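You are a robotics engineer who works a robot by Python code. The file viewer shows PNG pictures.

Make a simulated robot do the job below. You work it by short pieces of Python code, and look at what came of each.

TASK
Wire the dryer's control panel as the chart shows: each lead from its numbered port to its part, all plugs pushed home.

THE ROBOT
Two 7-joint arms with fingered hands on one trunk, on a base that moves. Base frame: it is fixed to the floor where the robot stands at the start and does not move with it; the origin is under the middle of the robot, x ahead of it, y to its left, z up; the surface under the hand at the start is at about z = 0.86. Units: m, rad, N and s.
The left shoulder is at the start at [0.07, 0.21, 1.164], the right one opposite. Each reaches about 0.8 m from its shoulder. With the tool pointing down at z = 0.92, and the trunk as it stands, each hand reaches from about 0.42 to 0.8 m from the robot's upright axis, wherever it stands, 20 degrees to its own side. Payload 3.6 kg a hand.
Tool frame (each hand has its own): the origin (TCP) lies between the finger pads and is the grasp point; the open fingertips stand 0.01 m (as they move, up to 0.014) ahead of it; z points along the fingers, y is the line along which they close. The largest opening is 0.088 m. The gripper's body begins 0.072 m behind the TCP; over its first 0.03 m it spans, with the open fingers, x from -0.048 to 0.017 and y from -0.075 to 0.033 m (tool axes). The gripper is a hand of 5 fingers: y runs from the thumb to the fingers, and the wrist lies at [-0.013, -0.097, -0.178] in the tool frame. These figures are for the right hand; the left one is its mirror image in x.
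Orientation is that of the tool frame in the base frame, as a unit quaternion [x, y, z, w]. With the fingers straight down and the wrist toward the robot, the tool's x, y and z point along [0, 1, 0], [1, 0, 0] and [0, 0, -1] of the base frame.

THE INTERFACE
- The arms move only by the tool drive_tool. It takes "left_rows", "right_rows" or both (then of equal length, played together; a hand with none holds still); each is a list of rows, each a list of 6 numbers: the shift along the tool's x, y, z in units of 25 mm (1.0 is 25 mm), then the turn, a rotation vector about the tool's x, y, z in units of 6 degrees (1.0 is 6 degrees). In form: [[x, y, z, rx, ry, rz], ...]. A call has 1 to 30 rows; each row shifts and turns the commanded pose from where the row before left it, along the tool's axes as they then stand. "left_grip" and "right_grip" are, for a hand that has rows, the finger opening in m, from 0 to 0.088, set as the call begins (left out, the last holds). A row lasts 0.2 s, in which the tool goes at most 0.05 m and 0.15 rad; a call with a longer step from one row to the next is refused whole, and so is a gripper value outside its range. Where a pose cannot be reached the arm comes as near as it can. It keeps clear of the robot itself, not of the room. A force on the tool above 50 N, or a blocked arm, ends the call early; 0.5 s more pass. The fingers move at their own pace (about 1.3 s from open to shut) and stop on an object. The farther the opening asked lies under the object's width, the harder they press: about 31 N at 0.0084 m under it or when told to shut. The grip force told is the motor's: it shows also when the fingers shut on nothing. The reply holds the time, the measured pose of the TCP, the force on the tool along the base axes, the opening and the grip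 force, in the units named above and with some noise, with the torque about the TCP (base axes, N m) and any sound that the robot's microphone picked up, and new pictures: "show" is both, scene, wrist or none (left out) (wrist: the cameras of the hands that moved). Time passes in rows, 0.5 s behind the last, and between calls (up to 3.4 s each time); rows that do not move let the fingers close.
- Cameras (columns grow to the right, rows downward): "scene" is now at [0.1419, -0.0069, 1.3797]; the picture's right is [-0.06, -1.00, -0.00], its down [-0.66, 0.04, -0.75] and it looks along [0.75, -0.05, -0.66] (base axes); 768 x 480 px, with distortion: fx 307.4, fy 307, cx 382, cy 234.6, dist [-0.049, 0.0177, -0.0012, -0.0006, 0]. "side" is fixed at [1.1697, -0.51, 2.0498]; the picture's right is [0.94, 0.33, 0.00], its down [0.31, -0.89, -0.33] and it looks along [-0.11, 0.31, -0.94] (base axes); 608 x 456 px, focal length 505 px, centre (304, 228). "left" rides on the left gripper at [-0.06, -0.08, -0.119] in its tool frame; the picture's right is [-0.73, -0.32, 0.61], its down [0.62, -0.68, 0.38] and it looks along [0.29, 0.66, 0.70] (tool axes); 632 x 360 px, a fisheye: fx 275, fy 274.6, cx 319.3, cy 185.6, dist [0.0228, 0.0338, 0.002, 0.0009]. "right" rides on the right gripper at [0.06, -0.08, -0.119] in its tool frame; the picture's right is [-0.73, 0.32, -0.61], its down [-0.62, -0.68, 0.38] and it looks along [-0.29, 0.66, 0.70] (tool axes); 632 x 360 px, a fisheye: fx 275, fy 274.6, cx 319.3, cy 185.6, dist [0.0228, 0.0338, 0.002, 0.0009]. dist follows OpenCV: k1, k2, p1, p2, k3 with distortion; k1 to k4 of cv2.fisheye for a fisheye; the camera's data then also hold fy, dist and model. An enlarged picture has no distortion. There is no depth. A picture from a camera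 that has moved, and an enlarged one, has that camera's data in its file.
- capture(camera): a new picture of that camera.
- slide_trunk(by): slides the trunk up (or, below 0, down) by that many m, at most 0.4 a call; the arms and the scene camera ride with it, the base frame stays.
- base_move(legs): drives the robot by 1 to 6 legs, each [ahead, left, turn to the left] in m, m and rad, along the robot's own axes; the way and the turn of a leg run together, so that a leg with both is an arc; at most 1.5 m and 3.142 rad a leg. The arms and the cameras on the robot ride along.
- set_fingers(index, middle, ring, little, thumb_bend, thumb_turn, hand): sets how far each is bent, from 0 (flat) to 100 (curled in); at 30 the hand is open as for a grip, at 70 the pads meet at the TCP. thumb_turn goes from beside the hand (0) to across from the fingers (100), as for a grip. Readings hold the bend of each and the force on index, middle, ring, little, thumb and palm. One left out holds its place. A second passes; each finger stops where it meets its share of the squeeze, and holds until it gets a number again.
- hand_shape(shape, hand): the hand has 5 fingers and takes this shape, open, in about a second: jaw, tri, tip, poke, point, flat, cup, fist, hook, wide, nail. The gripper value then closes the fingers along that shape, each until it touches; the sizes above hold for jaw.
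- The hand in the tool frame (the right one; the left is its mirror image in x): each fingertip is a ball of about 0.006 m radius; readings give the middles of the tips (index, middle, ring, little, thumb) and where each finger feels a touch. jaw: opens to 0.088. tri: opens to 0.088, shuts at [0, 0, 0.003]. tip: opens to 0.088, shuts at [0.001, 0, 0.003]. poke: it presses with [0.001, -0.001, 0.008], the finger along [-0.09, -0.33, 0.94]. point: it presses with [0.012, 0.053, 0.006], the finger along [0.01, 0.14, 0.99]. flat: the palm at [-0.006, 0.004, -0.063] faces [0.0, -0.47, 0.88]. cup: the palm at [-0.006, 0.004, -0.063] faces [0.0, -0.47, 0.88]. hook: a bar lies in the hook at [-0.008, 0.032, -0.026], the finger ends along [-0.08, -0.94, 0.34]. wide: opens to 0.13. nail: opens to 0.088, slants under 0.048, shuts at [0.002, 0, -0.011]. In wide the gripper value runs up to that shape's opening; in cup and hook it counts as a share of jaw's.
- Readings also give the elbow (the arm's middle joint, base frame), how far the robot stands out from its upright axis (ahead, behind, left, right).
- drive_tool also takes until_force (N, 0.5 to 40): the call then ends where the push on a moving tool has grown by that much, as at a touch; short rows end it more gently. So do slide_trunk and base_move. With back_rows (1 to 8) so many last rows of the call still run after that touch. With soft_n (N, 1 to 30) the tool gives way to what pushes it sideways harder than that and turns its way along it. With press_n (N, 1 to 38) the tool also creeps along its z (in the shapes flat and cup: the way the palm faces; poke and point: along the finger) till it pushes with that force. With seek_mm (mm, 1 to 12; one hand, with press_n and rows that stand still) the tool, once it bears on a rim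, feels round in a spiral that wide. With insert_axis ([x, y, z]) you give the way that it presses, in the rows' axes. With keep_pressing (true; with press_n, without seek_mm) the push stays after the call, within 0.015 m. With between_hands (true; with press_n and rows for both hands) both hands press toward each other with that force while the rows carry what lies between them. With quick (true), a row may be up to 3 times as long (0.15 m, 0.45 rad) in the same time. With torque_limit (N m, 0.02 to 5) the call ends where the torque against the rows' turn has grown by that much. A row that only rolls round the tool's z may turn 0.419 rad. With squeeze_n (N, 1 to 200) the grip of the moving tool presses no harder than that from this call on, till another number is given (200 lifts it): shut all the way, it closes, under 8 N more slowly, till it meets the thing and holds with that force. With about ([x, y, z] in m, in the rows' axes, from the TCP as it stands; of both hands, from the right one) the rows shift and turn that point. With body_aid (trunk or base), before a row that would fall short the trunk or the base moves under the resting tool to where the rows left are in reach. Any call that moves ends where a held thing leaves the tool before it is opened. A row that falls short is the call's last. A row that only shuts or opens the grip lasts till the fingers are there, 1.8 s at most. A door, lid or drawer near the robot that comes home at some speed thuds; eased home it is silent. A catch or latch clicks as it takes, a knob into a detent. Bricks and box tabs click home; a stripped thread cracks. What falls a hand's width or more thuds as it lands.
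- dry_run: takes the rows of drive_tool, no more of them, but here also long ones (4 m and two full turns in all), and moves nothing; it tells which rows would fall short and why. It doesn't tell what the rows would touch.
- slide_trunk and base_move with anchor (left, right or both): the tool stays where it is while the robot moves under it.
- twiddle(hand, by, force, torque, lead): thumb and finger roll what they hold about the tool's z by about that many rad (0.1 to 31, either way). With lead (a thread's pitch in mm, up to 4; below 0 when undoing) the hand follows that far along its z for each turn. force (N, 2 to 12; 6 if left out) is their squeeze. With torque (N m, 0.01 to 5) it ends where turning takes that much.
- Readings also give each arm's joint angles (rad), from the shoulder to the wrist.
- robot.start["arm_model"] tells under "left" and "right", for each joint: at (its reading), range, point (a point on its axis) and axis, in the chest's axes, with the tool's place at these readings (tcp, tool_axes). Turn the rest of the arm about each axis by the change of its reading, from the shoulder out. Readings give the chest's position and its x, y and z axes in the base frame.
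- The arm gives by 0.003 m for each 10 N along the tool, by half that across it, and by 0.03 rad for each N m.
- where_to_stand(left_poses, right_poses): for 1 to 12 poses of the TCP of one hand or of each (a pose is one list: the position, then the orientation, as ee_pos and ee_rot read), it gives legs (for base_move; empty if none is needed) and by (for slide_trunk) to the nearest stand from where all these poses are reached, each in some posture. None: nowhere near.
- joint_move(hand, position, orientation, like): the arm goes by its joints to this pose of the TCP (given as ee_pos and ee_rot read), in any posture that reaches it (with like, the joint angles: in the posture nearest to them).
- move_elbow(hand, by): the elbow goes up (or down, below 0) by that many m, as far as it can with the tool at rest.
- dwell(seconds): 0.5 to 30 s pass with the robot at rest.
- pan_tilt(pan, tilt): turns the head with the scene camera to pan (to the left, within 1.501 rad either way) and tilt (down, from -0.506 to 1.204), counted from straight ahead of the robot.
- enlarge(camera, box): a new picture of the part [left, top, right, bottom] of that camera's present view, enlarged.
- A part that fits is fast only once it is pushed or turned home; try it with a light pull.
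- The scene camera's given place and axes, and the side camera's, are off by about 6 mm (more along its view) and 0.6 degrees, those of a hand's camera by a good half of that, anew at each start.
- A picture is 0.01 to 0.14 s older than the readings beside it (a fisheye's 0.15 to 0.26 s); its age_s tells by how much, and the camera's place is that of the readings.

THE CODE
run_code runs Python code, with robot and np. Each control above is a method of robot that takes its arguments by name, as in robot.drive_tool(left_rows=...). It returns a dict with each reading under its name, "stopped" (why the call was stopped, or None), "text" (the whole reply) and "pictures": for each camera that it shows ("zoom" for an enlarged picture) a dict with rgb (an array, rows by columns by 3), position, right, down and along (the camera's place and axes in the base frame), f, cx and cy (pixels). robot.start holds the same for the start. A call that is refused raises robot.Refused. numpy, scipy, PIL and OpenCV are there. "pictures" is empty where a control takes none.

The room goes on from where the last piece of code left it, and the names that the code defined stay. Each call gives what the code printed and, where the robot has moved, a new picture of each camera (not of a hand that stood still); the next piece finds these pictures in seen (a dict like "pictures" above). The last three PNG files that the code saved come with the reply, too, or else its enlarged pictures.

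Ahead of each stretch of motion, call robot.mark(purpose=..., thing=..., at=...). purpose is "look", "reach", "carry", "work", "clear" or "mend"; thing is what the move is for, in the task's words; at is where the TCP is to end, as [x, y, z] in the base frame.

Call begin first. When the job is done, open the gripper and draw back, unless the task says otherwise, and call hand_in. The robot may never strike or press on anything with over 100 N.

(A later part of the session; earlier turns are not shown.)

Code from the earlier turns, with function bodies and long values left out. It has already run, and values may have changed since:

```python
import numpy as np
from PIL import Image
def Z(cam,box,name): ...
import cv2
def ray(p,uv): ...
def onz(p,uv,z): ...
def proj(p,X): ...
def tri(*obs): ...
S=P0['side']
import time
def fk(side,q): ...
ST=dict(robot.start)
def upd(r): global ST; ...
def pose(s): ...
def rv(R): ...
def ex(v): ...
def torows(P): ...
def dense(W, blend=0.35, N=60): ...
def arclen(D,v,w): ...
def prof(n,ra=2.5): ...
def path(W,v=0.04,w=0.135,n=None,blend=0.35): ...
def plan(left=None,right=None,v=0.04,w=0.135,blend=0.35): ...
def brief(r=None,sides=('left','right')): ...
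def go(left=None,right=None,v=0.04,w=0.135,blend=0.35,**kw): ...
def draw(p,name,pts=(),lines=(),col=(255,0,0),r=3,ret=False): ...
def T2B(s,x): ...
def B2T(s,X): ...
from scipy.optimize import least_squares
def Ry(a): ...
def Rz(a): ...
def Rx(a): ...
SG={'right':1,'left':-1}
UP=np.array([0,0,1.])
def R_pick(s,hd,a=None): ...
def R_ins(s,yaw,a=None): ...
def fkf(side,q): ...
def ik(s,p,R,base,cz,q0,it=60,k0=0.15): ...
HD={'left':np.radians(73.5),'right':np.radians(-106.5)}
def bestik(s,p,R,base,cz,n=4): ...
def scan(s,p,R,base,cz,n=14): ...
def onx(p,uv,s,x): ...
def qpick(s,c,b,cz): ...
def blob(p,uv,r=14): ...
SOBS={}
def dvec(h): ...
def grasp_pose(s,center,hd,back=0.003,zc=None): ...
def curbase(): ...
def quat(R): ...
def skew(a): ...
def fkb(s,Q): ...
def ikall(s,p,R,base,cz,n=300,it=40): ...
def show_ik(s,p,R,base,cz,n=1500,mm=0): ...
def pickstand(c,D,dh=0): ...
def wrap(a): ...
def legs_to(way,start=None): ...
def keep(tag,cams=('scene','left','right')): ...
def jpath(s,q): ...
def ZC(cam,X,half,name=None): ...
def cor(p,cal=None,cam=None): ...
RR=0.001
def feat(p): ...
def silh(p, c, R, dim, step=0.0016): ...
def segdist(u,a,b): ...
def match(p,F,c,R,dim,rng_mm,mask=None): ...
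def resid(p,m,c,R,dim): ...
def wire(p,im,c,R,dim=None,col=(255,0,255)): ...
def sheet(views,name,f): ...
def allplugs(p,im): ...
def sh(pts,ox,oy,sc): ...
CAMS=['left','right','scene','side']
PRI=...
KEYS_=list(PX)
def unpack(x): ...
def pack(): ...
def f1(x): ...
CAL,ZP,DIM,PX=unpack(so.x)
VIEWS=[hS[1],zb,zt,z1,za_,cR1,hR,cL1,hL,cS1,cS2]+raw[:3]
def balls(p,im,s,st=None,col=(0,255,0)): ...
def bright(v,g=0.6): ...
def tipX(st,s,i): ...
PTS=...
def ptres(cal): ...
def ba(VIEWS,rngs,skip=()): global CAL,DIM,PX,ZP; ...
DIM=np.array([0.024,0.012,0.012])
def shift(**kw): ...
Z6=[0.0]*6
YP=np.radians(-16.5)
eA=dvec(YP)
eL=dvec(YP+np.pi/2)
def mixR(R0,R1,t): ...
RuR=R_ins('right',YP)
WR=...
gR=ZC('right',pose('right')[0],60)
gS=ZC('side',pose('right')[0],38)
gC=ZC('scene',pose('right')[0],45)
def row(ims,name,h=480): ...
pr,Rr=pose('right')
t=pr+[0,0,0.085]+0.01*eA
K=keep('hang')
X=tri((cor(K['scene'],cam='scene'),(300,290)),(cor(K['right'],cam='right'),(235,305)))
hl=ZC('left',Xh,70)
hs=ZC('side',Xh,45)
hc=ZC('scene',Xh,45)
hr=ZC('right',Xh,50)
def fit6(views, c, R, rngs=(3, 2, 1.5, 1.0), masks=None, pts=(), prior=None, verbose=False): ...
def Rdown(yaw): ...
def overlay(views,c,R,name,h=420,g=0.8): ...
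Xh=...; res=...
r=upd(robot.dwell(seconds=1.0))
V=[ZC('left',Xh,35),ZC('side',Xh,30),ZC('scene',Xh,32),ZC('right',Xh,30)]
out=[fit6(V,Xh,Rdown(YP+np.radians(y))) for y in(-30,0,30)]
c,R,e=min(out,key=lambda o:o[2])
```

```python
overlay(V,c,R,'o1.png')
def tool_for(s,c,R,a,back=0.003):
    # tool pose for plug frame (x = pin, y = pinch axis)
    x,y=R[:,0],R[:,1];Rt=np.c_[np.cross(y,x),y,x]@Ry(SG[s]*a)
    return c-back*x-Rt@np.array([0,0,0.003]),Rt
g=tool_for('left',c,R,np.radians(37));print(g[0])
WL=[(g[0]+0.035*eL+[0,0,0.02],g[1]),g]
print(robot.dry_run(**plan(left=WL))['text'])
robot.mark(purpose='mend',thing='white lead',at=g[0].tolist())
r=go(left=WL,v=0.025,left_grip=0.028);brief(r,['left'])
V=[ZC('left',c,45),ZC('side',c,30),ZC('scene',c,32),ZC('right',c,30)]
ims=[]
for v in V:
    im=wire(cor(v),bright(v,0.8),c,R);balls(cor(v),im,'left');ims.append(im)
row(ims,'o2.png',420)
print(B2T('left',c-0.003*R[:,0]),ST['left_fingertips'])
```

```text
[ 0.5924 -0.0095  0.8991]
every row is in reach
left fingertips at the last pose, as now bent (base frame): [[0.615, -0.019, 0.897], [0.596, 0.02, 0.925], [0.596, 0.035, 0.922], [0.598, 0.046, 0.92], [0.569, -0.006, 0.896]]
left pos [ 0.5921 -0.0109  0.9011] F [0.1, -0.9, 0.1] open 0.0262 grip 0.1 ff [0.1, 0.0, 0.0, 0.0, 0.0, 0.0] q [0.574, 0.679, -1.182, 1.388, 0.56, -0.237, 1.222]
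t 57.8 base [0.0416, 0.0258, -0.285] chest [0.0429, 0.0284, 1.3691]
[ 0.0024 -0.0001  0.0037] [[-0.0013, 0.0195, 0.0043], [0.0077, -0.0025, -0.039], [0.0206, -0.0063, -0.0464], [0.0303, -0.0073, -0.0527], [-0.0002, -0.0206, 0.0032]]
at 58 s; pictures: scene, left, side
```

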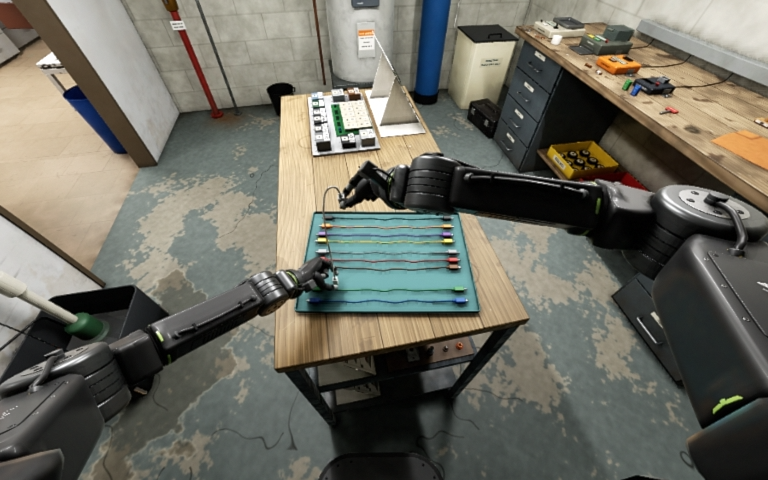

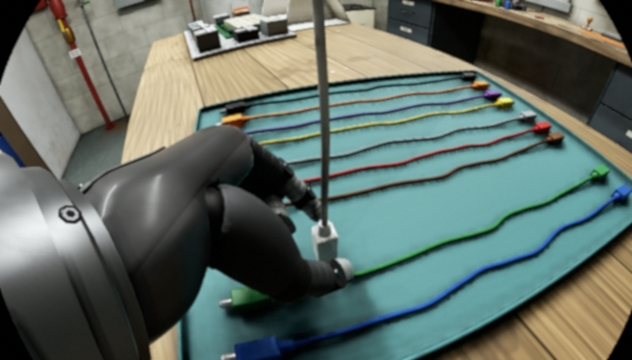

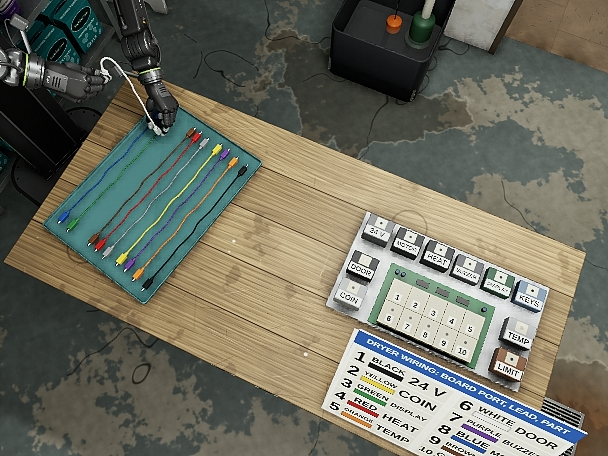

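```python
def sq(im):
    w,h=im.size
    return im.crop(((w-h)//2,0,(w+h)//2,h)) if w>h else im
def row(ims,name,h=440):
    ims=[sq(im if isinstance(im,Image.Image) else Image.fromarray(im['rgb'])) for im in ims]
    h=min(h,1900//len(ims))
    Image.fromarray(np.hstack([np.array(im.resize((h,h),Image.LANCZOS)) for im in ims])).save(name)
row(ims,'a.png')
```

```text
at 58 s; pictures: a.png
```

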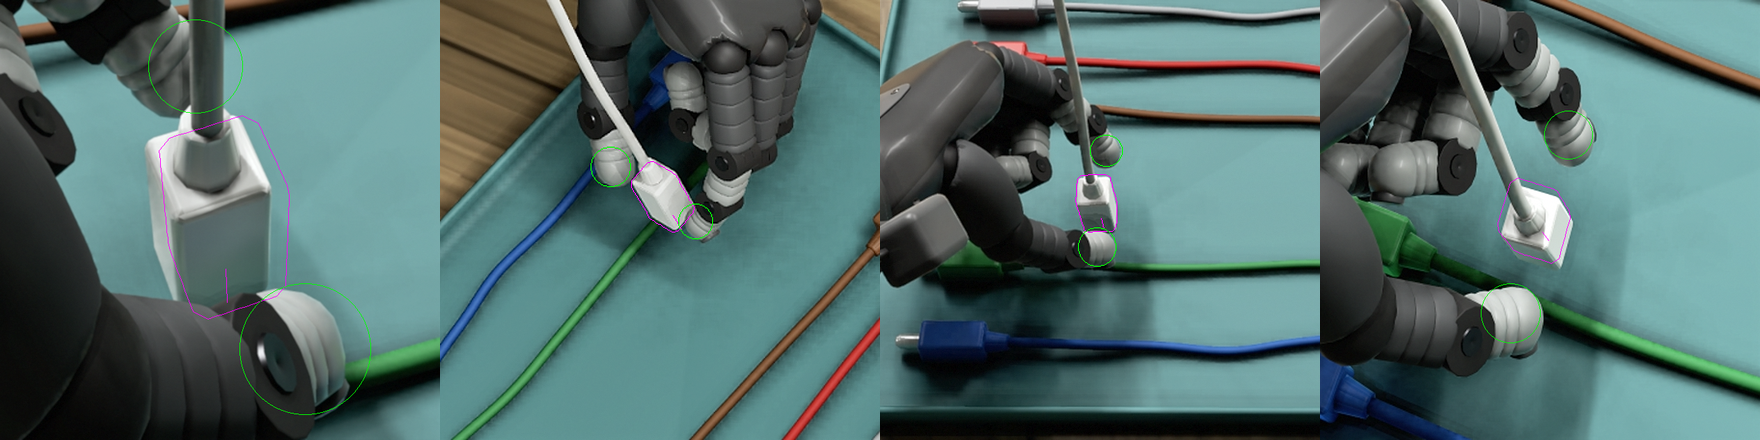

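```python
rows=shift(left=[0,0,-0.002])
r=upd(robot.drive_tool(left_rows=rows['left_rows']+[Z6]*6,left_grip=0.0,squeeze_n=10));brief(r,['left']);print(ST['left_fingertips'],ST.get('left_touch'))
r=upd(robot.dwell(seconds=0.5));brief(r);print(ST['left_fingertips'],ST.get('left_touch'))
V=[ZC('left',c,45),ZC('side',c,30),ZC('scene',c,32),ZC('right',c,30)]
c2,R2,e=fit6(V,c,R);print(B2T('left',c2),pose('left')[1].T@R2,e)
ims=[]
for v in V:
    im=wire(cor(v),bright(v,0.8),c2,R2);balls(cor(v),im,'left');ims.append(im)
row(ims,'a.png')
```

```text
left pos [ 0.5941 -0.0096  0.8968] F [-0.4, 0.7, 0.1] open 0.0077 grip 10.0 ff [9.5, 0.0, 0.1, 0.0, 9.5, 0.0] q [0.576, 0.675, -1.189, 1.374, 0.564, -0.227, 1.218]
t 59.9 base [0.0416, 0.0258, -0.285] chest [0.0429, 0.0284, 1.3691]
[[-0.0009, 0.0086, 0.0025], [0.0068, -0.0032, -0.0474], [0.0208, -0.0055, -0.0518], [0.0306, -0.0068, -0.0571], [0.0002, -0.0123, 0.0011]] [[-0.0014, 0.0037, 0.0027], None, None, None, [0.0001, -0.0083, 0.0027]]
left pos [ 0.5941 -0.0096  0.8968] F [0.2, -0.4, 0.6] open 0.0077 grip 10.1 ff [9.5, 0.0, 0.0, 0.0, 9.5, 0.0] q [0.576, 0.675, -1.189, 1.374, 0.564, -0.227, 1.218]
right pos [ 0.5765 -0.0556  1.1784] F [-0.8, 0.2, 0.2] open 0.0055 grip 4.3 ff [4.6, 0.0, 0.0, 0.0, 4.5, 0.0] q [1.354, 0.534, -1.541, 1.864, 0.679, -0.789, 1.913]
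t 60.4 base [0.0416, 0.0258, -0.285] chest [0.0429, 0.0284, 1.3691]
[[-0.0009, 0.0086, 0.0025], [0.0066, -0.0024, -0.0489], [0.0207, -0.0054, -0.0545], [0.0299, -0.0067, -0.0595], [0.0002, -0.0123, 0.0011]] [[-0.0009, 0.0042, 0.0032], None, None, None, [-0.0004, -0.0079, 0.0018]]
[ 0.0021 -0.0015  0.0043] [[ 0.5533 -0.0924 -0.8279]
 [ 0.0595  0.9957 -0.0713]
 [ 0.8309 -0.0098  0.5564]] 0.05023111948143926
at 60 s; pictures: scene, left, side, a.png
```

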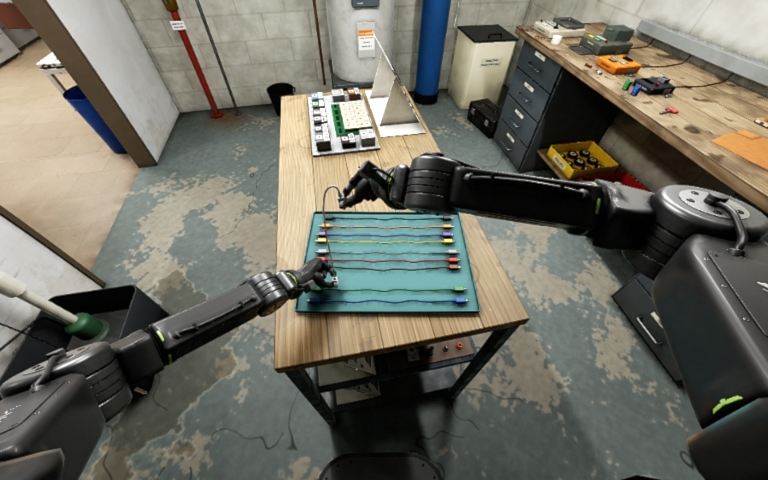

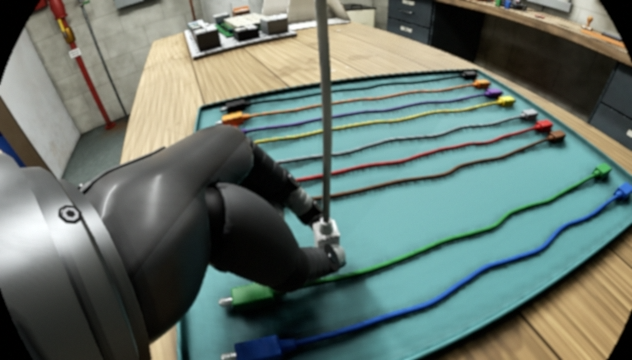

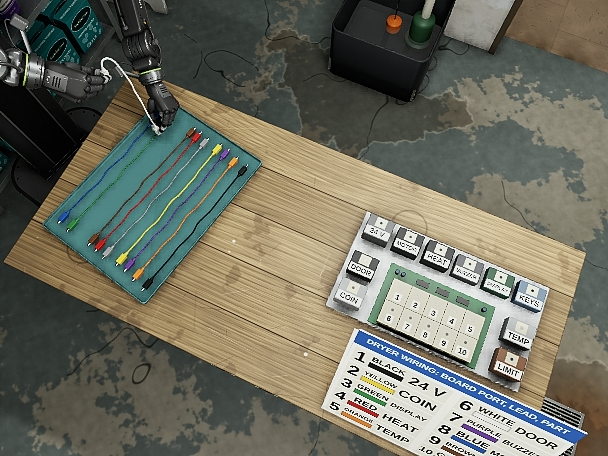

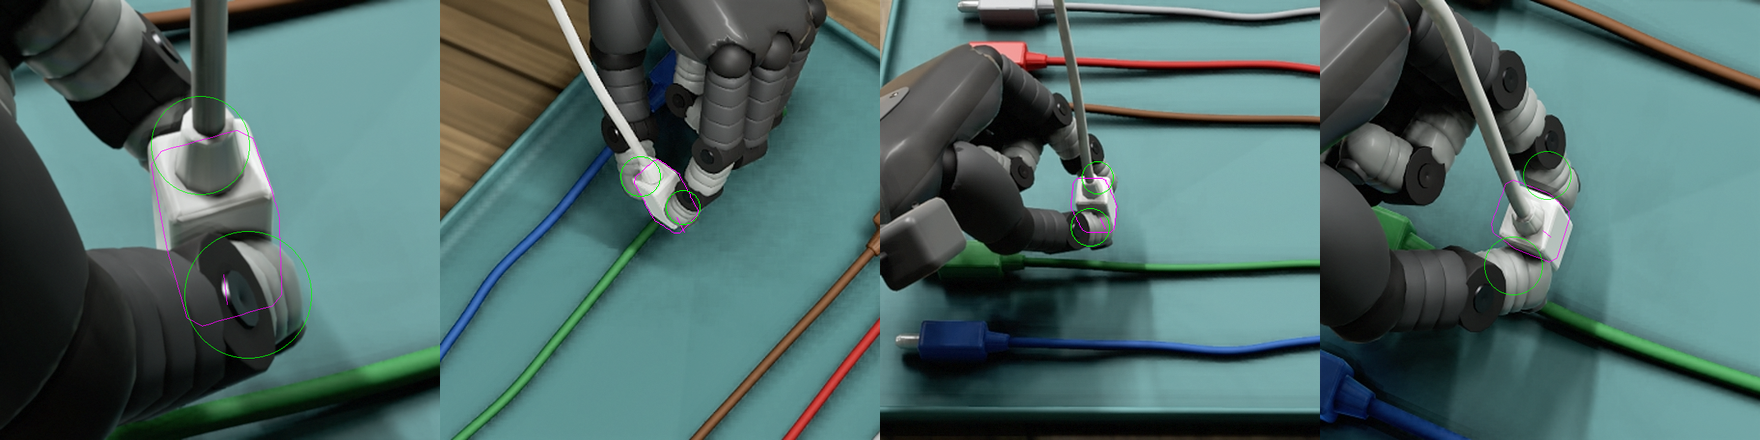

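```python
for n in SOBS: SOBS[n][0]['cam']='side'
zp=ZC('scene',[1.38,-0.19,0.91],45);zq=ZC('right',[1.38,-0.19,0.91],48)
SZ={'24V':0.928,'COIN':0.923,'DOOR':0.910,'LIMIT':0.915,'KEYS':0.910}
SK={n:onz(cor(p),u,0.904 if isinstance(n,int) else SZ.get(n,0.916)) for n,(p,u) in SOBS.items()}
ims=[]
for v in(zp,zq):
    p=cor(v);p['rgb']=v['rgb'];ims.append(np.array(draw(p,None,list(SK.values())).resize((int(v['rgb'].shape[1]*600/v['rgb'].shape[0]),600))))
Image.fromarray(np.hstack(ims)).save('a.png')
print({k:v.round(4).tolist() for k,v in SK.items()})
sc=robot.capture(camera='scene')['pictures']['scene'];sc['cam']='scene'
b,cz=curbase()
for z in(0.2,0.3): print((onz(cor(sc),[[382,453],[335,457],[320,478],[445,478]],z)-[b[0],b[1],0])@Rz(b[2]))
YH=np.radians(-95.55)
print('corners',onz(cor(S,cam='side'),[[134,69],[585,251],[3,278]],0.86))
bp=(1.30,0.375,YH)
show_ik('left',SK[6]+[0,0,0.015],R_ins('left',YH,np.radians(35)),bp,1.37,500);show_ik('right',SK['DOOR']+[0,0,0.015],R_ins('right',YH),bp,1.37,500)
```

```text
{'24V': [1.2144, -0.0772, 0.928], 'MOTOR': [1.2901, -0.0828, 0.916], 'HEAT': [1.3657, -0.0899, 0.916], 'DOOR': [1.2054, -0.1713, 0.91], 'COIN': [1.1985, -0.246, 0.923], 'BUZZER': [1.4384, -0.1015, 0.916], 'DISPLAY': [1.5132, -0.1086, 0.916], 'KEYS': [1.59, -0.1136, 0.91], 'TEMP': [1.5817, -0.2057, 0.916], 'LIMIT': [1.5746, -0.2815, 0.915], 1: [1.3041, -0.2077, 0.904], 2: [1.3477, -0.2119, 0.904], 3: [1.3913, -0.216, 0.904], 4: [1.4349, -0.2201, 0.904], 5: [1.4785, -0.2243, 0.904], 6: [1.2991, -0.2612, 0.904], 7: [1.3427, -0.2654, 0.904], 8: [1.3863, -0.2695, 0.904], 9: [1.4299, -0.2737, 0.904], 10: [1.4735, -0.2777, 0.904]}
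[[ 0.2178  0.0014  0.2   ]
 [ 0.2052  0.1739  0.2   ]
 [ 0.1427  0.2215  0.2   ]
 [ 0.1419 -0.2224  0.2   ]]
[[ 0.2113  0.0012  0.3   ]
 [ 0.1996  0.1612  0.3   ]
 [ 0.1417  0.2053  0.3   ]
 [ 0.141  -0.2062  0.3   ]]
corners [[ 0.4309  0.161   0.86  ]
 [ 1.7114  0.0448  0.86  ]
 [ 0.3911 -0.489   0.86  ]]
   elbow [1.48 0.1  1.12] m 0.38 [ 0.55 -0.02 -0.12  0.89  0.66 -0.76  0.02]
   elbow [1.56 0.06 1.17] m 0.74 [ 0.82  0.33 -1.18  0.89  1.21 -0.37  0.53]
   elbow [1.56 0.03 1.21] m 0.77 [ 0.98  0.36 -1.57  0.89  1.41 -0.21  0.68]
   elbow [1.56 0.02 1.23] m 0.74 [ 1.09  0.35 -1.83  0.89  1.56 -0.11  0.74]
   elbow [1.39 0.02 1.28] m 0.05 [ 1.33 -0.33  2.52  0.89 -0.75 -0.71 -1.35]
   elbow [1.56 0.06 1.17] m 0.38 [ 0.81  0.33 -1.14  0.89 -1.95  0.39 -2.62]
   elbow [1.56 0.05 1.18] m 0.42 [ 0.84  0.34 -1.23  0.89 -1.9   0.35 -2.58]
   elbow [1.55 0.01 1.24] m 0.54 [ 1.16  0.32 -2.02  0.89  1.95 -0.03  0.52]
   elbow [1.39 0.01 1.28] m 0.01 [ 1.34 -0.32  2.55  0.89  2.38  0.7   1.78]
   elbow [0.96 0.19 1.12] m 0.85 [ 0.48  0.44 -0.88  1.31  0.96 -0.41  0.67]
   elbow [0.93 0.15 1.17] m 0.96 [ 0.75  0.56 -1.38  1.31  0.71 -0.19  1.3 ]
   elbow [0.92 0.13 1.19] m 0.97 [ 0.86  0.57 -1.56  1.31  0.32 -0.14  1.82]
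   elbow [0.95 0.07 1.26] m 0.30 [ 1.25  0.45 -2.25  1.31 -0.93 -0.32 -2.7 ]
   elbow [0.96 0.06 1.28] m 0.16 [ 1.32  0.39 -2.4   1.31 -0.96 -0.4  -2.55]
   elbow [0.96 0.19 1.12] m 0.51 [ 0.47  0.44 -0.86  1.31 -2.18  0.42 -2.49]
   elbow [0.94 0.17 1.15] m 0.65 [ 0.59  0.51 -1.09  1.31 -2.21  0.31 -2.27]
   elbow [0.93 0.15 1.18] m 0.40 [ 0.76  0.56 -1.4   1.31 -2.46  0.19 -1.79]
   elbow [0.93 0.09 1.24] m 0.52 [ 1.14  0.51 -2.04  1.31  2.33  0.23  0.15]
   elbow [0.96 0.06 1.28] m 0.19 [ 1.31  0.4  -2.37  1.31  2.18  0.38  0.57]
at 60 s; pictures: a.png
```

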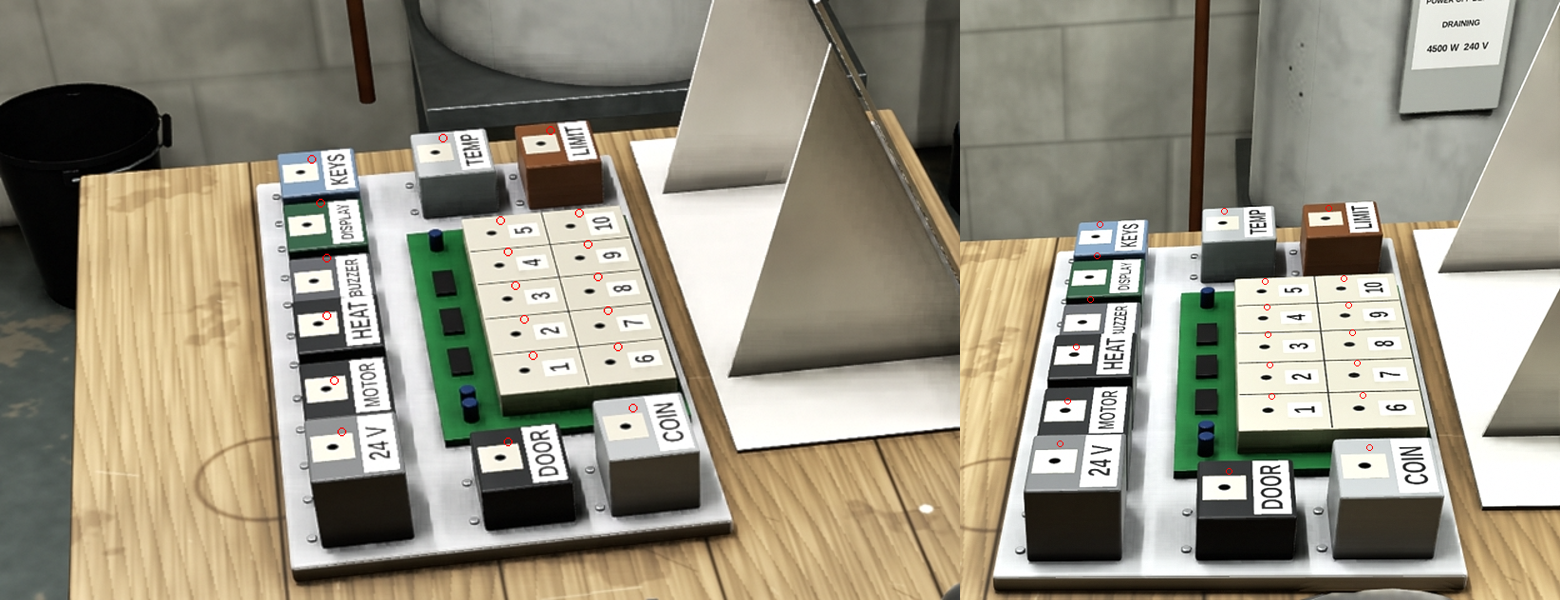

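```python
NM=['24V','MOTOR','HEAT','BUZZER','DISPLAY','KEYS','DOOR','COIN','TEMP','LIMIT']+list(range(1,11))
up_=[(332,447),(326,389),(318,324),(313,281),(306,225),(300,172),(500,458),(625,426),(435,153),(540,144),(524,370),(516,334),(507,299),(499,265),(491,233),(610,362),(600,326),(590,291),(580,258),(570,226)]
uq_=[(1054,461),(1065,410),(1074,355),(1082,322),(1089,277),(1096,236),(1224,487),(1365,465),(1221,223),(1325,218),(1268,410),(1266,378),(1265,346),(1264,318),(1262,291),(1359,408),(1354,375),(1349,345),(1345,316),(1341,288)]
SO={n:[SOBS[n],(zp,np.array(a)/1.25),(zq,(np.array(b_)-[960,0])*632/600)] for n,a,b_ in zip(NM,up_,uq_)}
for n in NM:
    SK[n],res=tri(*[(cor(v),u) for v,u in SO[n]]);print(n,SK[n],res)
def rel2cur(p,R,bt):
    b=ST['robot x, y, heading'];T=Rz(b[2]-bt[2])
    return T@(np.array(p)-[bt[0],bt[1],0])+[b[0],b[1],0],T@R
bp=(1.30,0.375,YH)
cl=rel2cur(np.r_[SK[6][:2]+0.02*dvec(YH+np.pi/2)[:2]-0.03*dvec(YH)[:2],1.06],R_ins('left',YH,np.radians(35)),bp)
cr=rel2cur(np.r_[SK['DOOR'][:2]-0.02*dvec(YH+np.pi/2)[:2]-0.01*dvec(YH)[:2],1.06],R_ins('right',YH),bp)
print(cl[0],cr[0]);rows=plan(left=[cl],right=[cr],v=0.03);print(robot.dry_run(**rows)['text'])
robot.mark(purpose='carry',thing='white lead',at=(SK[6]+[0,0,0.015]).tolist())
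r=go(left=[cl],right=[cr],v=0.03,right_grip=0.0,left_grip=0.0,squeeze_n=10);brief(r)
m=(cl[0]+cr[0])/2
row([ZC('scene',m,70),ZC('side',m,70),ZC('left',cr[0],45),ZC('right',cl[0],45)],'a.png')
```

```text
24V [ 1.2151 -0.0724  0.9178] [0.0008 0.0021 0.0013]
MOTOR [ 1.2911 -0.0797  0.9102] [0.001  0.0024 0.0014]
HEAT [ 1.3671 -0.0867  0.9102] [0.0011 0.0027 0.0017]
BUZZER [ 1.443  -0.0936  0.8987] [0.0016 0.0033 0.0018]
DISPLAY [ 1.519  -0.1006  0.8989] [0.0019 0.0037 0.002 ]
KEYS [ 1.5945 -0.108   0.8997] [0.002  0.004  0.0023]
DOOR [ 1.2059 -0.1677  0.8998] [0.0006 0.002  0.0015]
COIN [ 1.1988 -0.2429  0.9122] [0.0005 0.0023 0.0019]
TEMP [ 1.5857 -0.202   0.9054] [0.0008 0.0028 0.0021]
LIMIT [ 1.5785 -0.2777  0.9054] [0.0019 0.004  0.0026]
1 [ 1.3054 -0.2043  0.8944] [0.0009 0.0027 0.0019]
2 [ 1.3495 -0.2084  0.8941] [0.0009 0.0026 0.0018]
3 [ 1.3933 -0.2125  0.8949] [0.0011 0.0032 0.0023]
4 [ 1.4373 -0.2168  0.895 ] [0.001  0.0034 0.0025]
5 [ 1.4813 -0.2207  0.8951] [0.0014 0.0036 0.0025]
6 [ 1.3003 -0.2584  0.8943] [0.0008 0.0027 0.0021]
7 [ 1.3443 -0.2626  0.8944] [0.0008 0.0027 0.0021]
8 [ 1.3883 -0.2666  0.8944] [0.0009 0.0026 0.0019]
9 [ 1.4323 -0.2707  0.8945] [0.001  0.003  0.0022]
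10 [ 1.4762 -0.2746  0.8951] [0.0014 0.0036 0.0025]
[ 0.6407 -0.0647  1.06  ] [ 0.5419 -0.1846  1.06  ]
every row is in reach
left fingertips at the last pose, as now bent (base frame): [[0.646, -0.071, 1.058], [0.647, -0.033, 1.096], [0.648, -0.018, 1.092], [0.65, -0.008, 1.091], [0.628, -0.064, 1.058]]
right fingertips at the last pose, as now bent (base frame): [[0.553, -0.184, 1.057], [0.528, -0.22, 1.087], [0.523, -0.234, 1.081], [0.518, -0.243, 1.078], [0.532, -0.179, 1.057]]
left pos [ 0.6391 -0.0658  1.0596] F [0.1, 0.3, 0.4] open 0.008 grip 9.9 ff [9.4, 0.0, 0.0, 0.0, 9.5, 0.0] q [0.997, 0.691, -1.274, 1.567, 0.909, -0.644, 1.157]
right pos [ 0.5411 -0.1835  1.0583] F [0.8, -0.4, 0.1] open 0.0055 grip 4.3 ff [4.5, 0.0, 0.1, 0.0, 4.4, 0.0] q [1.143, 0.841, -1.632, 1.803, 0.546, -0.387, 1.794]
t 63.5 base [0.0416, 0.0258, -0.285] chest [0.0423, 0.0284, 1.3663]
at 64 s; pictures: scene, right, left, side, a.png
```

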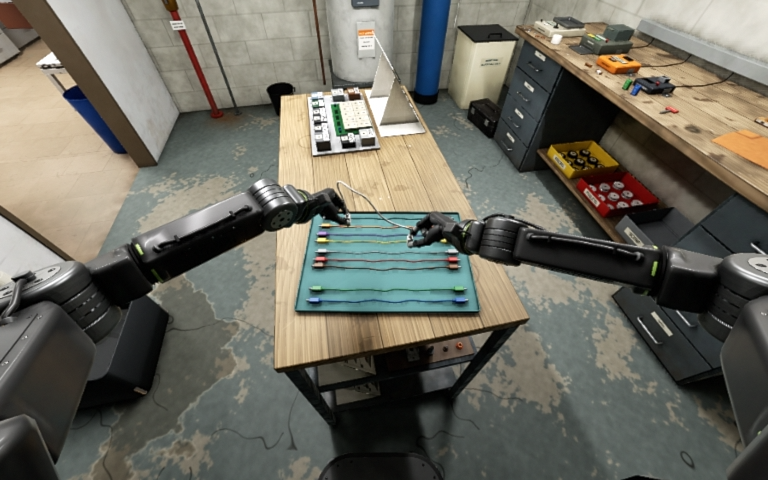

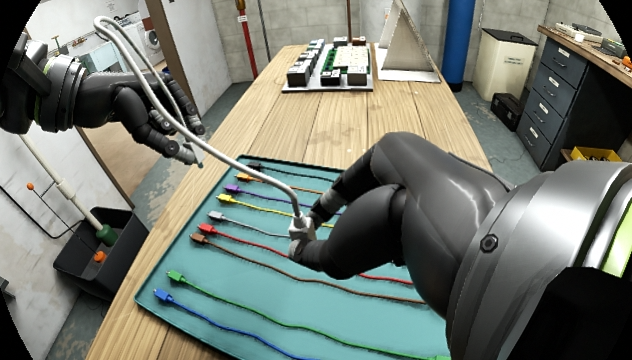

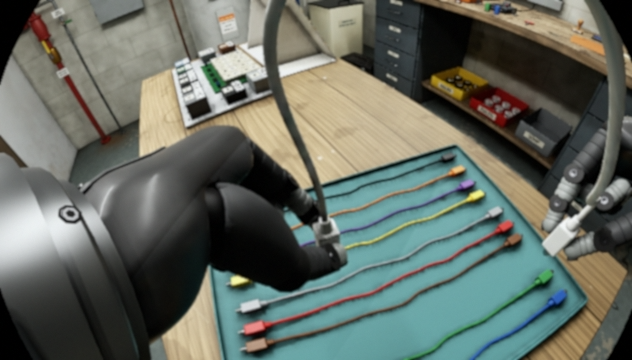

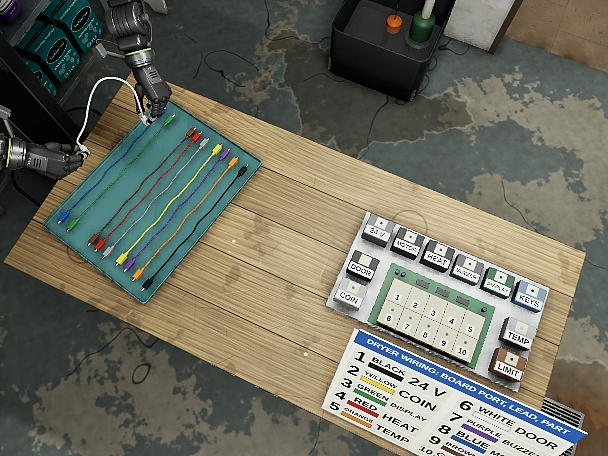

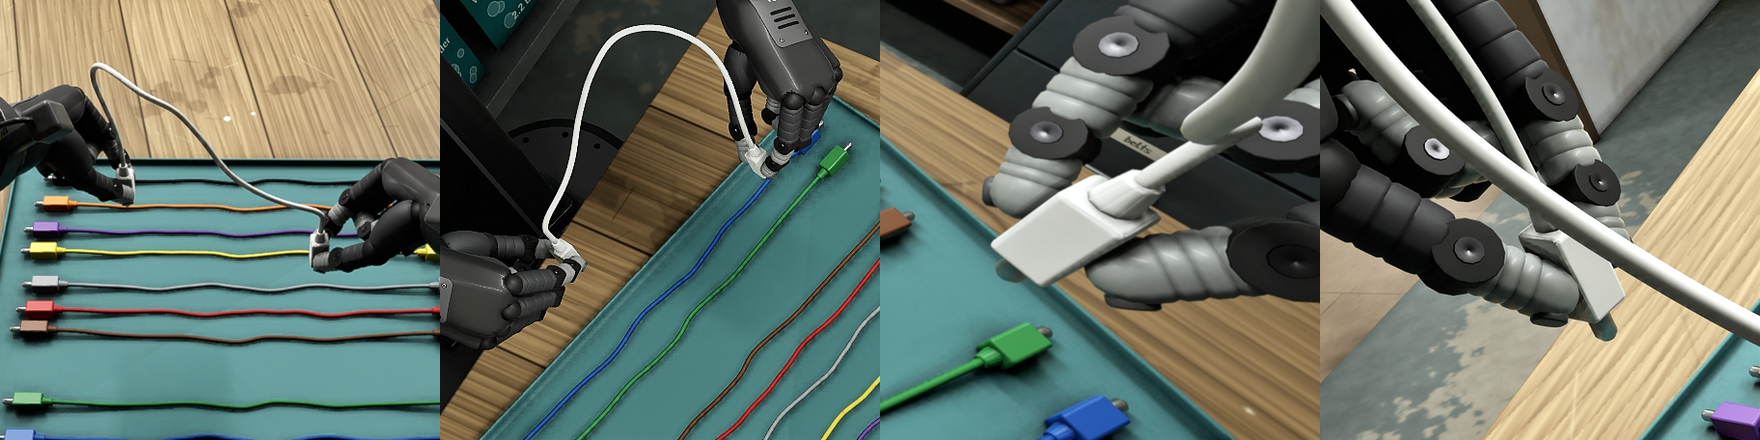

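```python
cw=ZC('left',pose('right')[0],40);cw2=ZC('right',pose('left')[0],40)
L=legs_to([(0.14,0.40,np.radians(-40)),(0.62,0.52,YH),bp]);print(L)
r=upd(robot.base_move(legs=L));brief(r);print(r['text'][:300])
pA=ZC('scene',SK[3],110,'a.png')
```

```text
[[-0.09051840992881523, 0.37902801333274316, -0.41313170079773176], [0.07331054589358656, 0.5094480868767893, -0.9695303994828501], [0.07855449901665039, 0.6908358637796993, 0.0]]
left pos [ 1.3103 -0.2336  1.0597] F [-0.1, -0.2, 0.9] open 0.0075 grip 9.6 ff [8.9, 0.0, 0.1, 0.0, 8.9, 0.1] q [0.997, 0.691, -1.274, 1.567, 0.909, -0.644, 1.157]
right pos [ 1.1758 -0.1597  1.0578] F [0.3, -0.4, -0.8] open 0.0071 grip 4.3 ff [4.5, 0.0, 0.0, 0.0, 4.5, 0.0] q [1.141, 0.841, -1.632, 1.799, 0.546, -0.386, 1.794]
t 72.9 base [1.2883, 0.3727, -1.661] chest [1.2885, 0.3697, 1.3663]
clock: 72.9
left_ee_pos: [1.3103, -0.2336, 1.0597]
left_ee_rot: [0.953, -0.045, -0.3, -0.014]
left_wrist_force: [-0.1, -0.2, 0.9]
left_wrist_torque: [0.02, 0.01, 0.0]
left_opening: 0.0075
left_grip_force: 9.6
left_shape: tip
left_bend: [67.0, 100.0, 100.0, 100.0, 65.0, 100.0]
left_finger forces: [8.
at 73 s; pictures: scene, right, left, side, a.png
```

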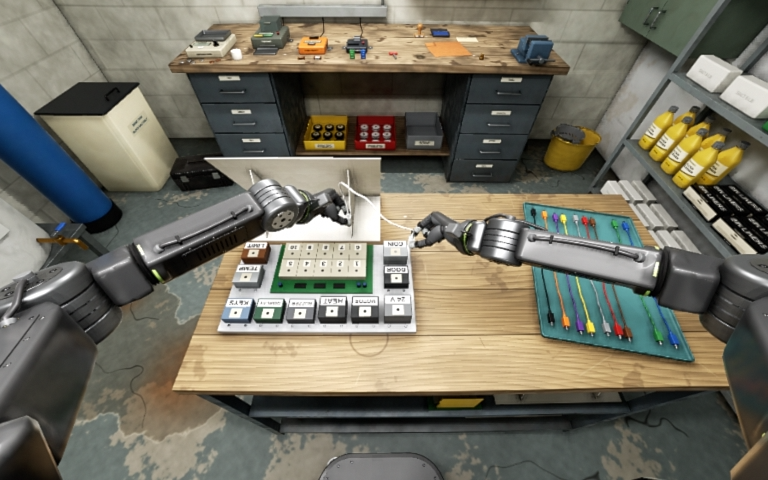

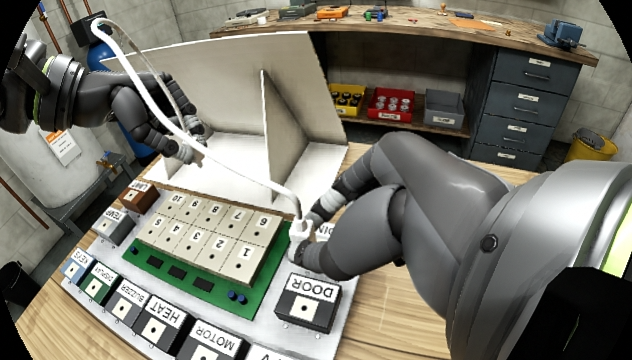

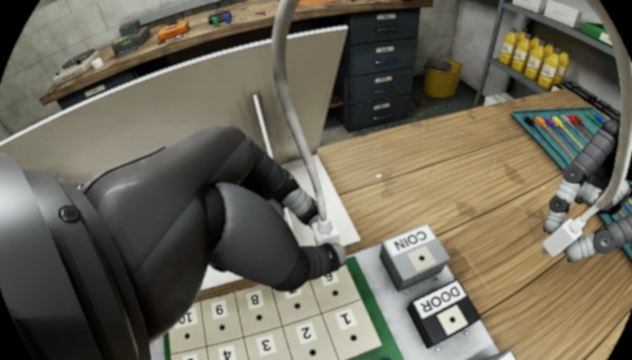

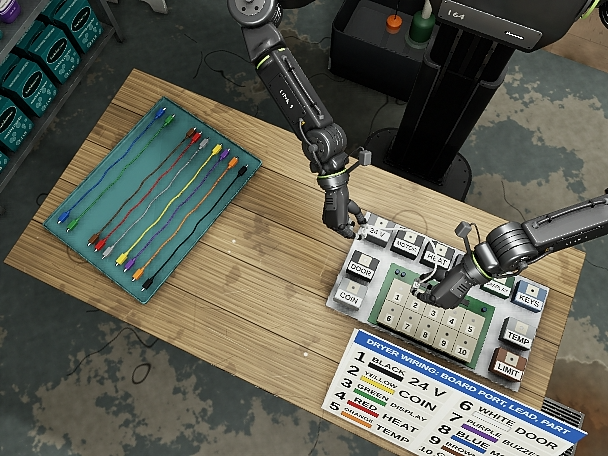

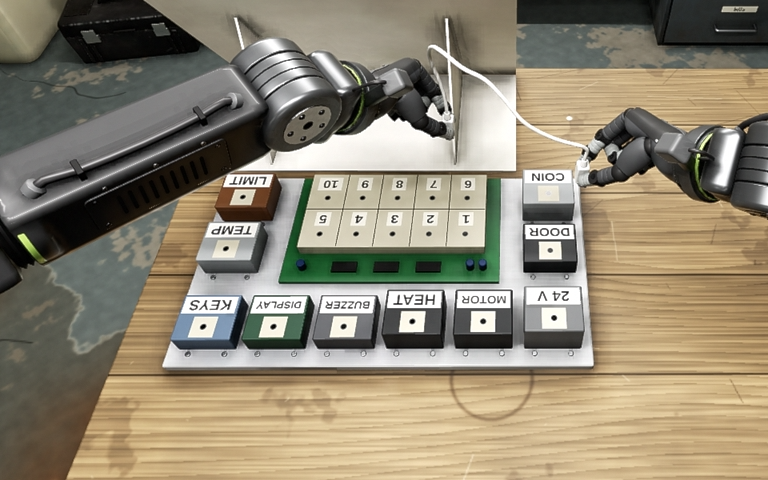

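```python
def findhole(v,X,srch=0.008):
    p=cor(v);u0=proj(p,X);H_,W_=v['rgb'].shape[:2]
    if (X-p['position'])@p['along']<0.03 or not(12<u0[0]<W_-12 and 12<u0[1]<H_-12): return None
    st=0.00025;n=int((srch+0.008)/st);g=np.arange(-n,n+1)*st
    xx,yy=np.meshgrid(g,g);P=np.stack([X[0]+xx,X[1]+yy,np.full_like(xx,X[2])],-1)
    m=proj(p,P.reshape(-1,3)).reshape(*xx.shape,2).astype(np.float32)
    im=cv2.remap(v['rgb'].astype(np.float32).mean(2),m[...,0],m[...,1],cv2.INTER_LINEAR,borderMode=cv2.BORDER_REPLICATE)
    k=int(0.0065/st);rr=np.hypot(*np.meshgrid(np.arange(-k,k+1),np.arange(-k,k+1)))*st
    T=np.clip((rr-0.0032)/0.0008+0.5,0,1).astype(np.float32)
    c=cv2.matchTemplate(im,T,cv2.TM_CCOEFF_NORMED)
    j,i=np.unravel_index(np.argmax(c),c.shape)
    if c[j,i]<0.8: return None
    Xf=P[j+k,i+k];return proj(p,Xf),Xf,float(c[j,i])
pv=[ZC('scene',SK[1]+[-0.02,0.04,0],50),ZC('scene',SK[5]+[0.02,0.04,0],55),ZC('right',SK[1],95),ZC('right',SK[5],70),ZC('left',SK[2],70),ZC('left',SK['DOOR'],70)]
for v in pv:
    out=[]
    for n in NM:
        h=findhole(v,SK[n])
        if h: SO[n].append((v,h[0]));out.append('%s %s %.2f'%(n,((h[1]-SK[n])[:2]*1000).round(1),h[2]))
    print(v['cam'],out)
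```

```text
scene ['24V [-7.7  1.5] 0.99', 'MOTOR [-7.5  1.8] 1.00', 'HEAT [-7.2  1.5] 0.99', 'BUZZER [-7.   1.8] 0.99', 'DOOR [-6.8  1.8] 0.99', '1 [-6.5  2. ] 0.99', '2 [-6.5  1.8] 0.99', '3 [-6.3  2. ] 0.99', '4 [-6.  2.] 0.99', '5 [-5.7  1.8] 0.99', '6 [-6.3  2. ] 0.98', '7 [-6.  2.] 0.98', '8 [-6.   1.7] 0.98', '9 [-5.7  1.5] 0.99', '10 [-5.5  1.7] 0.99']
scene ['HEAT [-7.2  1.5] 0.99', 'BUZZER [-6.8  1.5] 0.99', 'DISPLAY [-6.5  1.5] 0.99', 'KEYS [-5.7  2.3] 0.99', 'TEMP [-5.2  0.5] 0.98', 'LIMIT [-4.8  1. ] 0.99', '1 [-6.5  1.8] 0.99', '2 [-6.5  1.5] 0.99', '3 [-6.3  2. ] 0.99', '4 [-6.  2.] 0.99', '5 [-5.7  1.8] 0.99', '6 [-6.3  1.7] 0.98', '7 [-6.   1.7] 0.98', '8 [-5.7  1.5] 0.98', '9 [-5.7  1.5] 0.99', '10 [-5.5  1.5] 0.98']
right ['MOTOR [-5.5  0.3] 0.99', 'HEAT [-6.3  0.3] 0.99', 'DOOR [-4.8  0.8] 0.99', 'LIMIT [-9.   1.5] 0.98', '1 [-5.5  1. ] 0.99', '2 [-5.7  0.8] 0.98', '3 [-6.5  1.3] 0.99', '4 [-7.   1.3] 0.98', '5 [-7.5  1.3] 0.98', '6 [-5.2  1. ] 0.98', '7 [-5.7  1.2] 0.98', '8 [-6.   1.2] 0.98', '9 [-6.3  1.2] 0.98', '10 [-7.2  1.5] 0.98']
right ['BUZZER [-7.5  0. ] 0.99', 'DISPLAY [-8.5 -0.3] 0.99', 'TEMP [-9.5  0. ] 0.97', 'LIMIT [-9.   1.5] 0.99', '2 [-5.7  1. ] 0.99', '3 [-6.5  1.3] 0.99', '4 [-7.   1.5] 0.99', '5 [-7.7  1.3] 0.99', '8 [-6.   1.2] 0.99', '9 [-6.5  1.2] 0.98', '10 [-7.5  1.5] 0.98']
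left ['1 [-3.7  1.3] 0.99', '2 [-4.3  1.5] 0.99', '6 [-3.7  1.7] 0.99', '7 [-4.  2.] 0.99', '8 [-4.3  2. ] 0.99']
left ['DOOR [-3.2  1. ] 0.99', 'COIN [-3.   1.8] 0.99']
at 73 s; pictures: 194_zoom.png, 196_zoom.png, 198_zoom.png
```

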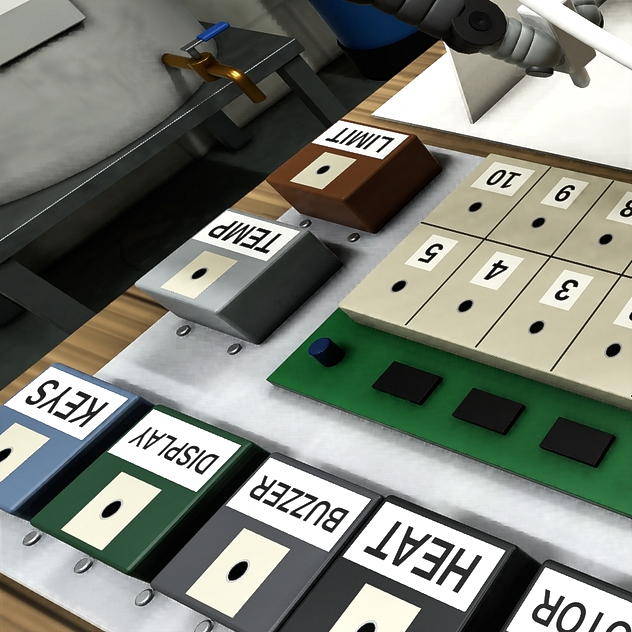

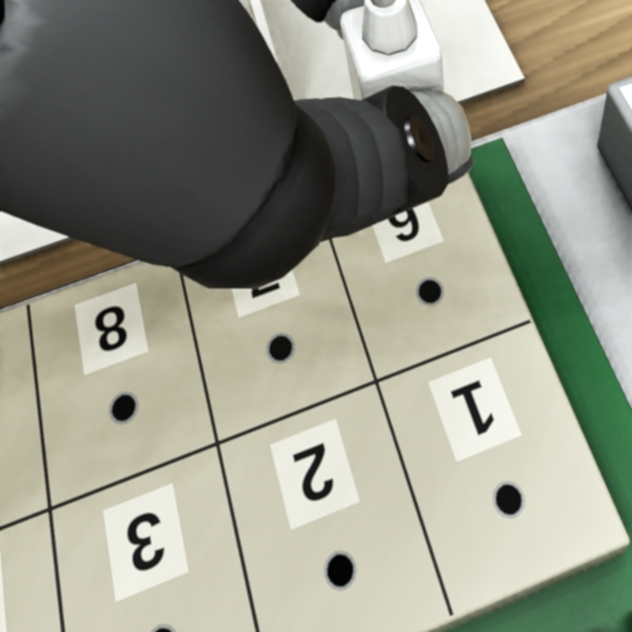

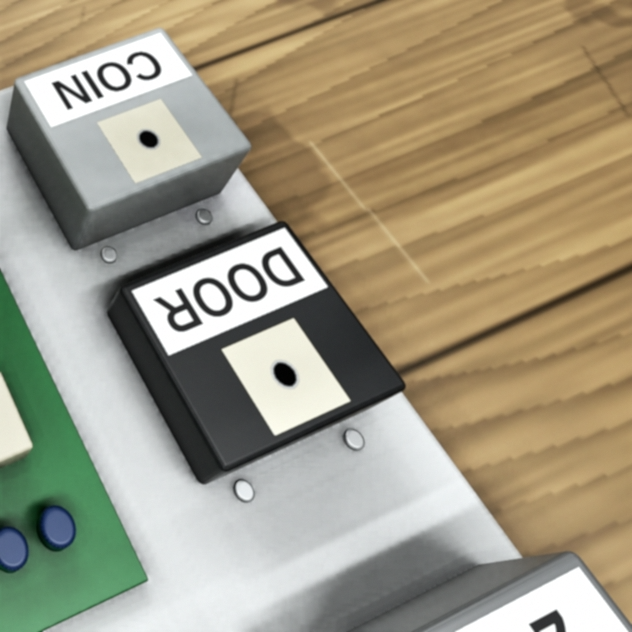

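```python
def snapkey(v): return (v['cam'],)+tuple(np.round(v['position'],4))
def fullba(VIEWS,useb=True,nfev=5):
    global CAL,ZP,PX,SK,NZ,BERR
    MM=[]
    for v in VIEWS:
        p=corn(v);F=feat(v);L=[]
        for k,x in PX.items():
            c=np.r_[x[:2],ZP];u=proj(p,c)
            if (c-p['position'])@p['along']<0.05 or not(0<u[0]<F.shape[1] and 0<u[1]<F.shape[0]): continue
            if np.linalg.norm(proj(p,c+0.001*p['right'])-u)<0.7: continue
            m=match(p,F,c,Rz(x[2]),DIM,1.3)
            if m is not None and len(m['u'])>3: L.append((k,m))
        if L: MM.append((v,L,{n:np.concatenate([m[n] for k,m in L]) for n in('u','nu','sc','w')},[m['S']*(DIM/2-RR)+RR*m['N'] for k,m in L]))
    HV={}
    for n in NM:
        for v,u in SO[n]: HV.setdefault(id(v),(v,[],[]));HV[id(v)][1].append(n);HV[id(v)][2].append(u)
    keys=sorted({snapkey(v) for v in VIEWS+[h[0] for h in HV.values()]+[t[0] for t in PTS] if v['cam']!='side'})
    x00=np.r_[np.concatenate([CAL[c] for c in CAMS]),ZP,np.concatenate([PX[k] for k in KEYS_]),np.concatenate([SK[n] for n in NM]),BERR,np.concatenate([NZ.get(k,np.zeros(6)) for k in keys])]
    def un(x):
        return ({c:x[6*i:6*i+6] for i,c in enumerate(CAMS)},x[24],{k:x[25+3*i:28+3*i] for i,k in enumerate(KEYS_)},{n:x[85+3*i:88+3*i] for i,n in enumerate(NM)},x[145:148],{k:x[148+6*i:154+6*i] for i,k in enumerate(keys)})
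    def f(x):
        cal,zp_,px,sk,be,nz=un(x)
        r=[cal[c]/PRI[c] for c in CAMS]+[[(zp_-0.869)/0.005],be/(np.array([.01,.01,.01]) if useb else 1e-5)]+[[(px[k][2]-HD[k[0]])/0.05] for k in KEYS_]+[nz[k]/np.r_[[.0006]*3,[.002]*3] for k in keys]
        Rs={k:Rz(px[k][2]) for k in KEYS_}
        for v,L,cat,loc in MM:
            p=corn(v,cal,nz,be);X=np.concatenate([l@Rs[k].T+np.r_[px[k][:2],zp_] for (k,m),l in zip(L,loc)])
            e=((proj(p,X)-cat['u'])*cat['nu']).sum(1)/cat['sc']*cat['w'];r.append(np.sign(e)*np.sqrt(np.log1p((e/0.5)**2))*0.35)
        for v,ns,us in HV.values():
            p=corn(v,cal,nz,be);X=np.array([sk[n] for n in ns]);sg=0.0006 if v in(zp,zq) else 0.0003 if False else (0.0006 if (v is zp or v is zq) else 0.0003)
            r.append(((proj(p,X).reshape(-1,2)-np.array(us))*(((X-p['position'])@p['along'])/p['f']/sg)[:,None]).ravel())
        for v,X,u in PTS:
            p=cor(v,cal);r.append((proj(p,X)-u)*((X-p['position'])@p['along'])/p['f']/0.001)
        return np.concatenate(r)
    so=least_squares(f,x00,x_scale=0.001,max_nfev=nfev)
    CAL,ZP,PX,SK,BERR,NZ=un(so.x);print('cost',so.cost,len(so.fun),'ZP',ZP,'BERR',BERR)
NZ={};BERR=np.zeros(3)
def corn(v,cal=None,nz=None,be=None):
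    cal=CAL if cal is None else cal;nz=NZ if nz is None else nz;be=BERR if be is None else be
    q=cor(v,{v['cam']:cal[v['cam']]+nz.get(snapkey(v),0)})
    if v['cam']!='side' and v['position'][0]>0.95:
        T=Rz(be[2]);o=np.array([1.29,0.37,0]);q['position']=T@(q['position']-o)+o+[be[0],be[1],0]
        for a in('right','down','along'): q[a]=T@q[a]
    return q
import inspect
src=None
class VD(dict):
    def __eq__(s,o): return s is o
    __hash__=object.__hash__
# make views comparable by identity
def wrapv(v): 
    return v
try:
    t0=time.time();fullba(VIEWS);print(time.time()-t0)
except Exception as e: print('err',e)
```

```text
err The truth value of an array with more than one element is ambiguous. Use a.any() or a.all()
at 73 s; pictures: none, as the robot has not moved
```

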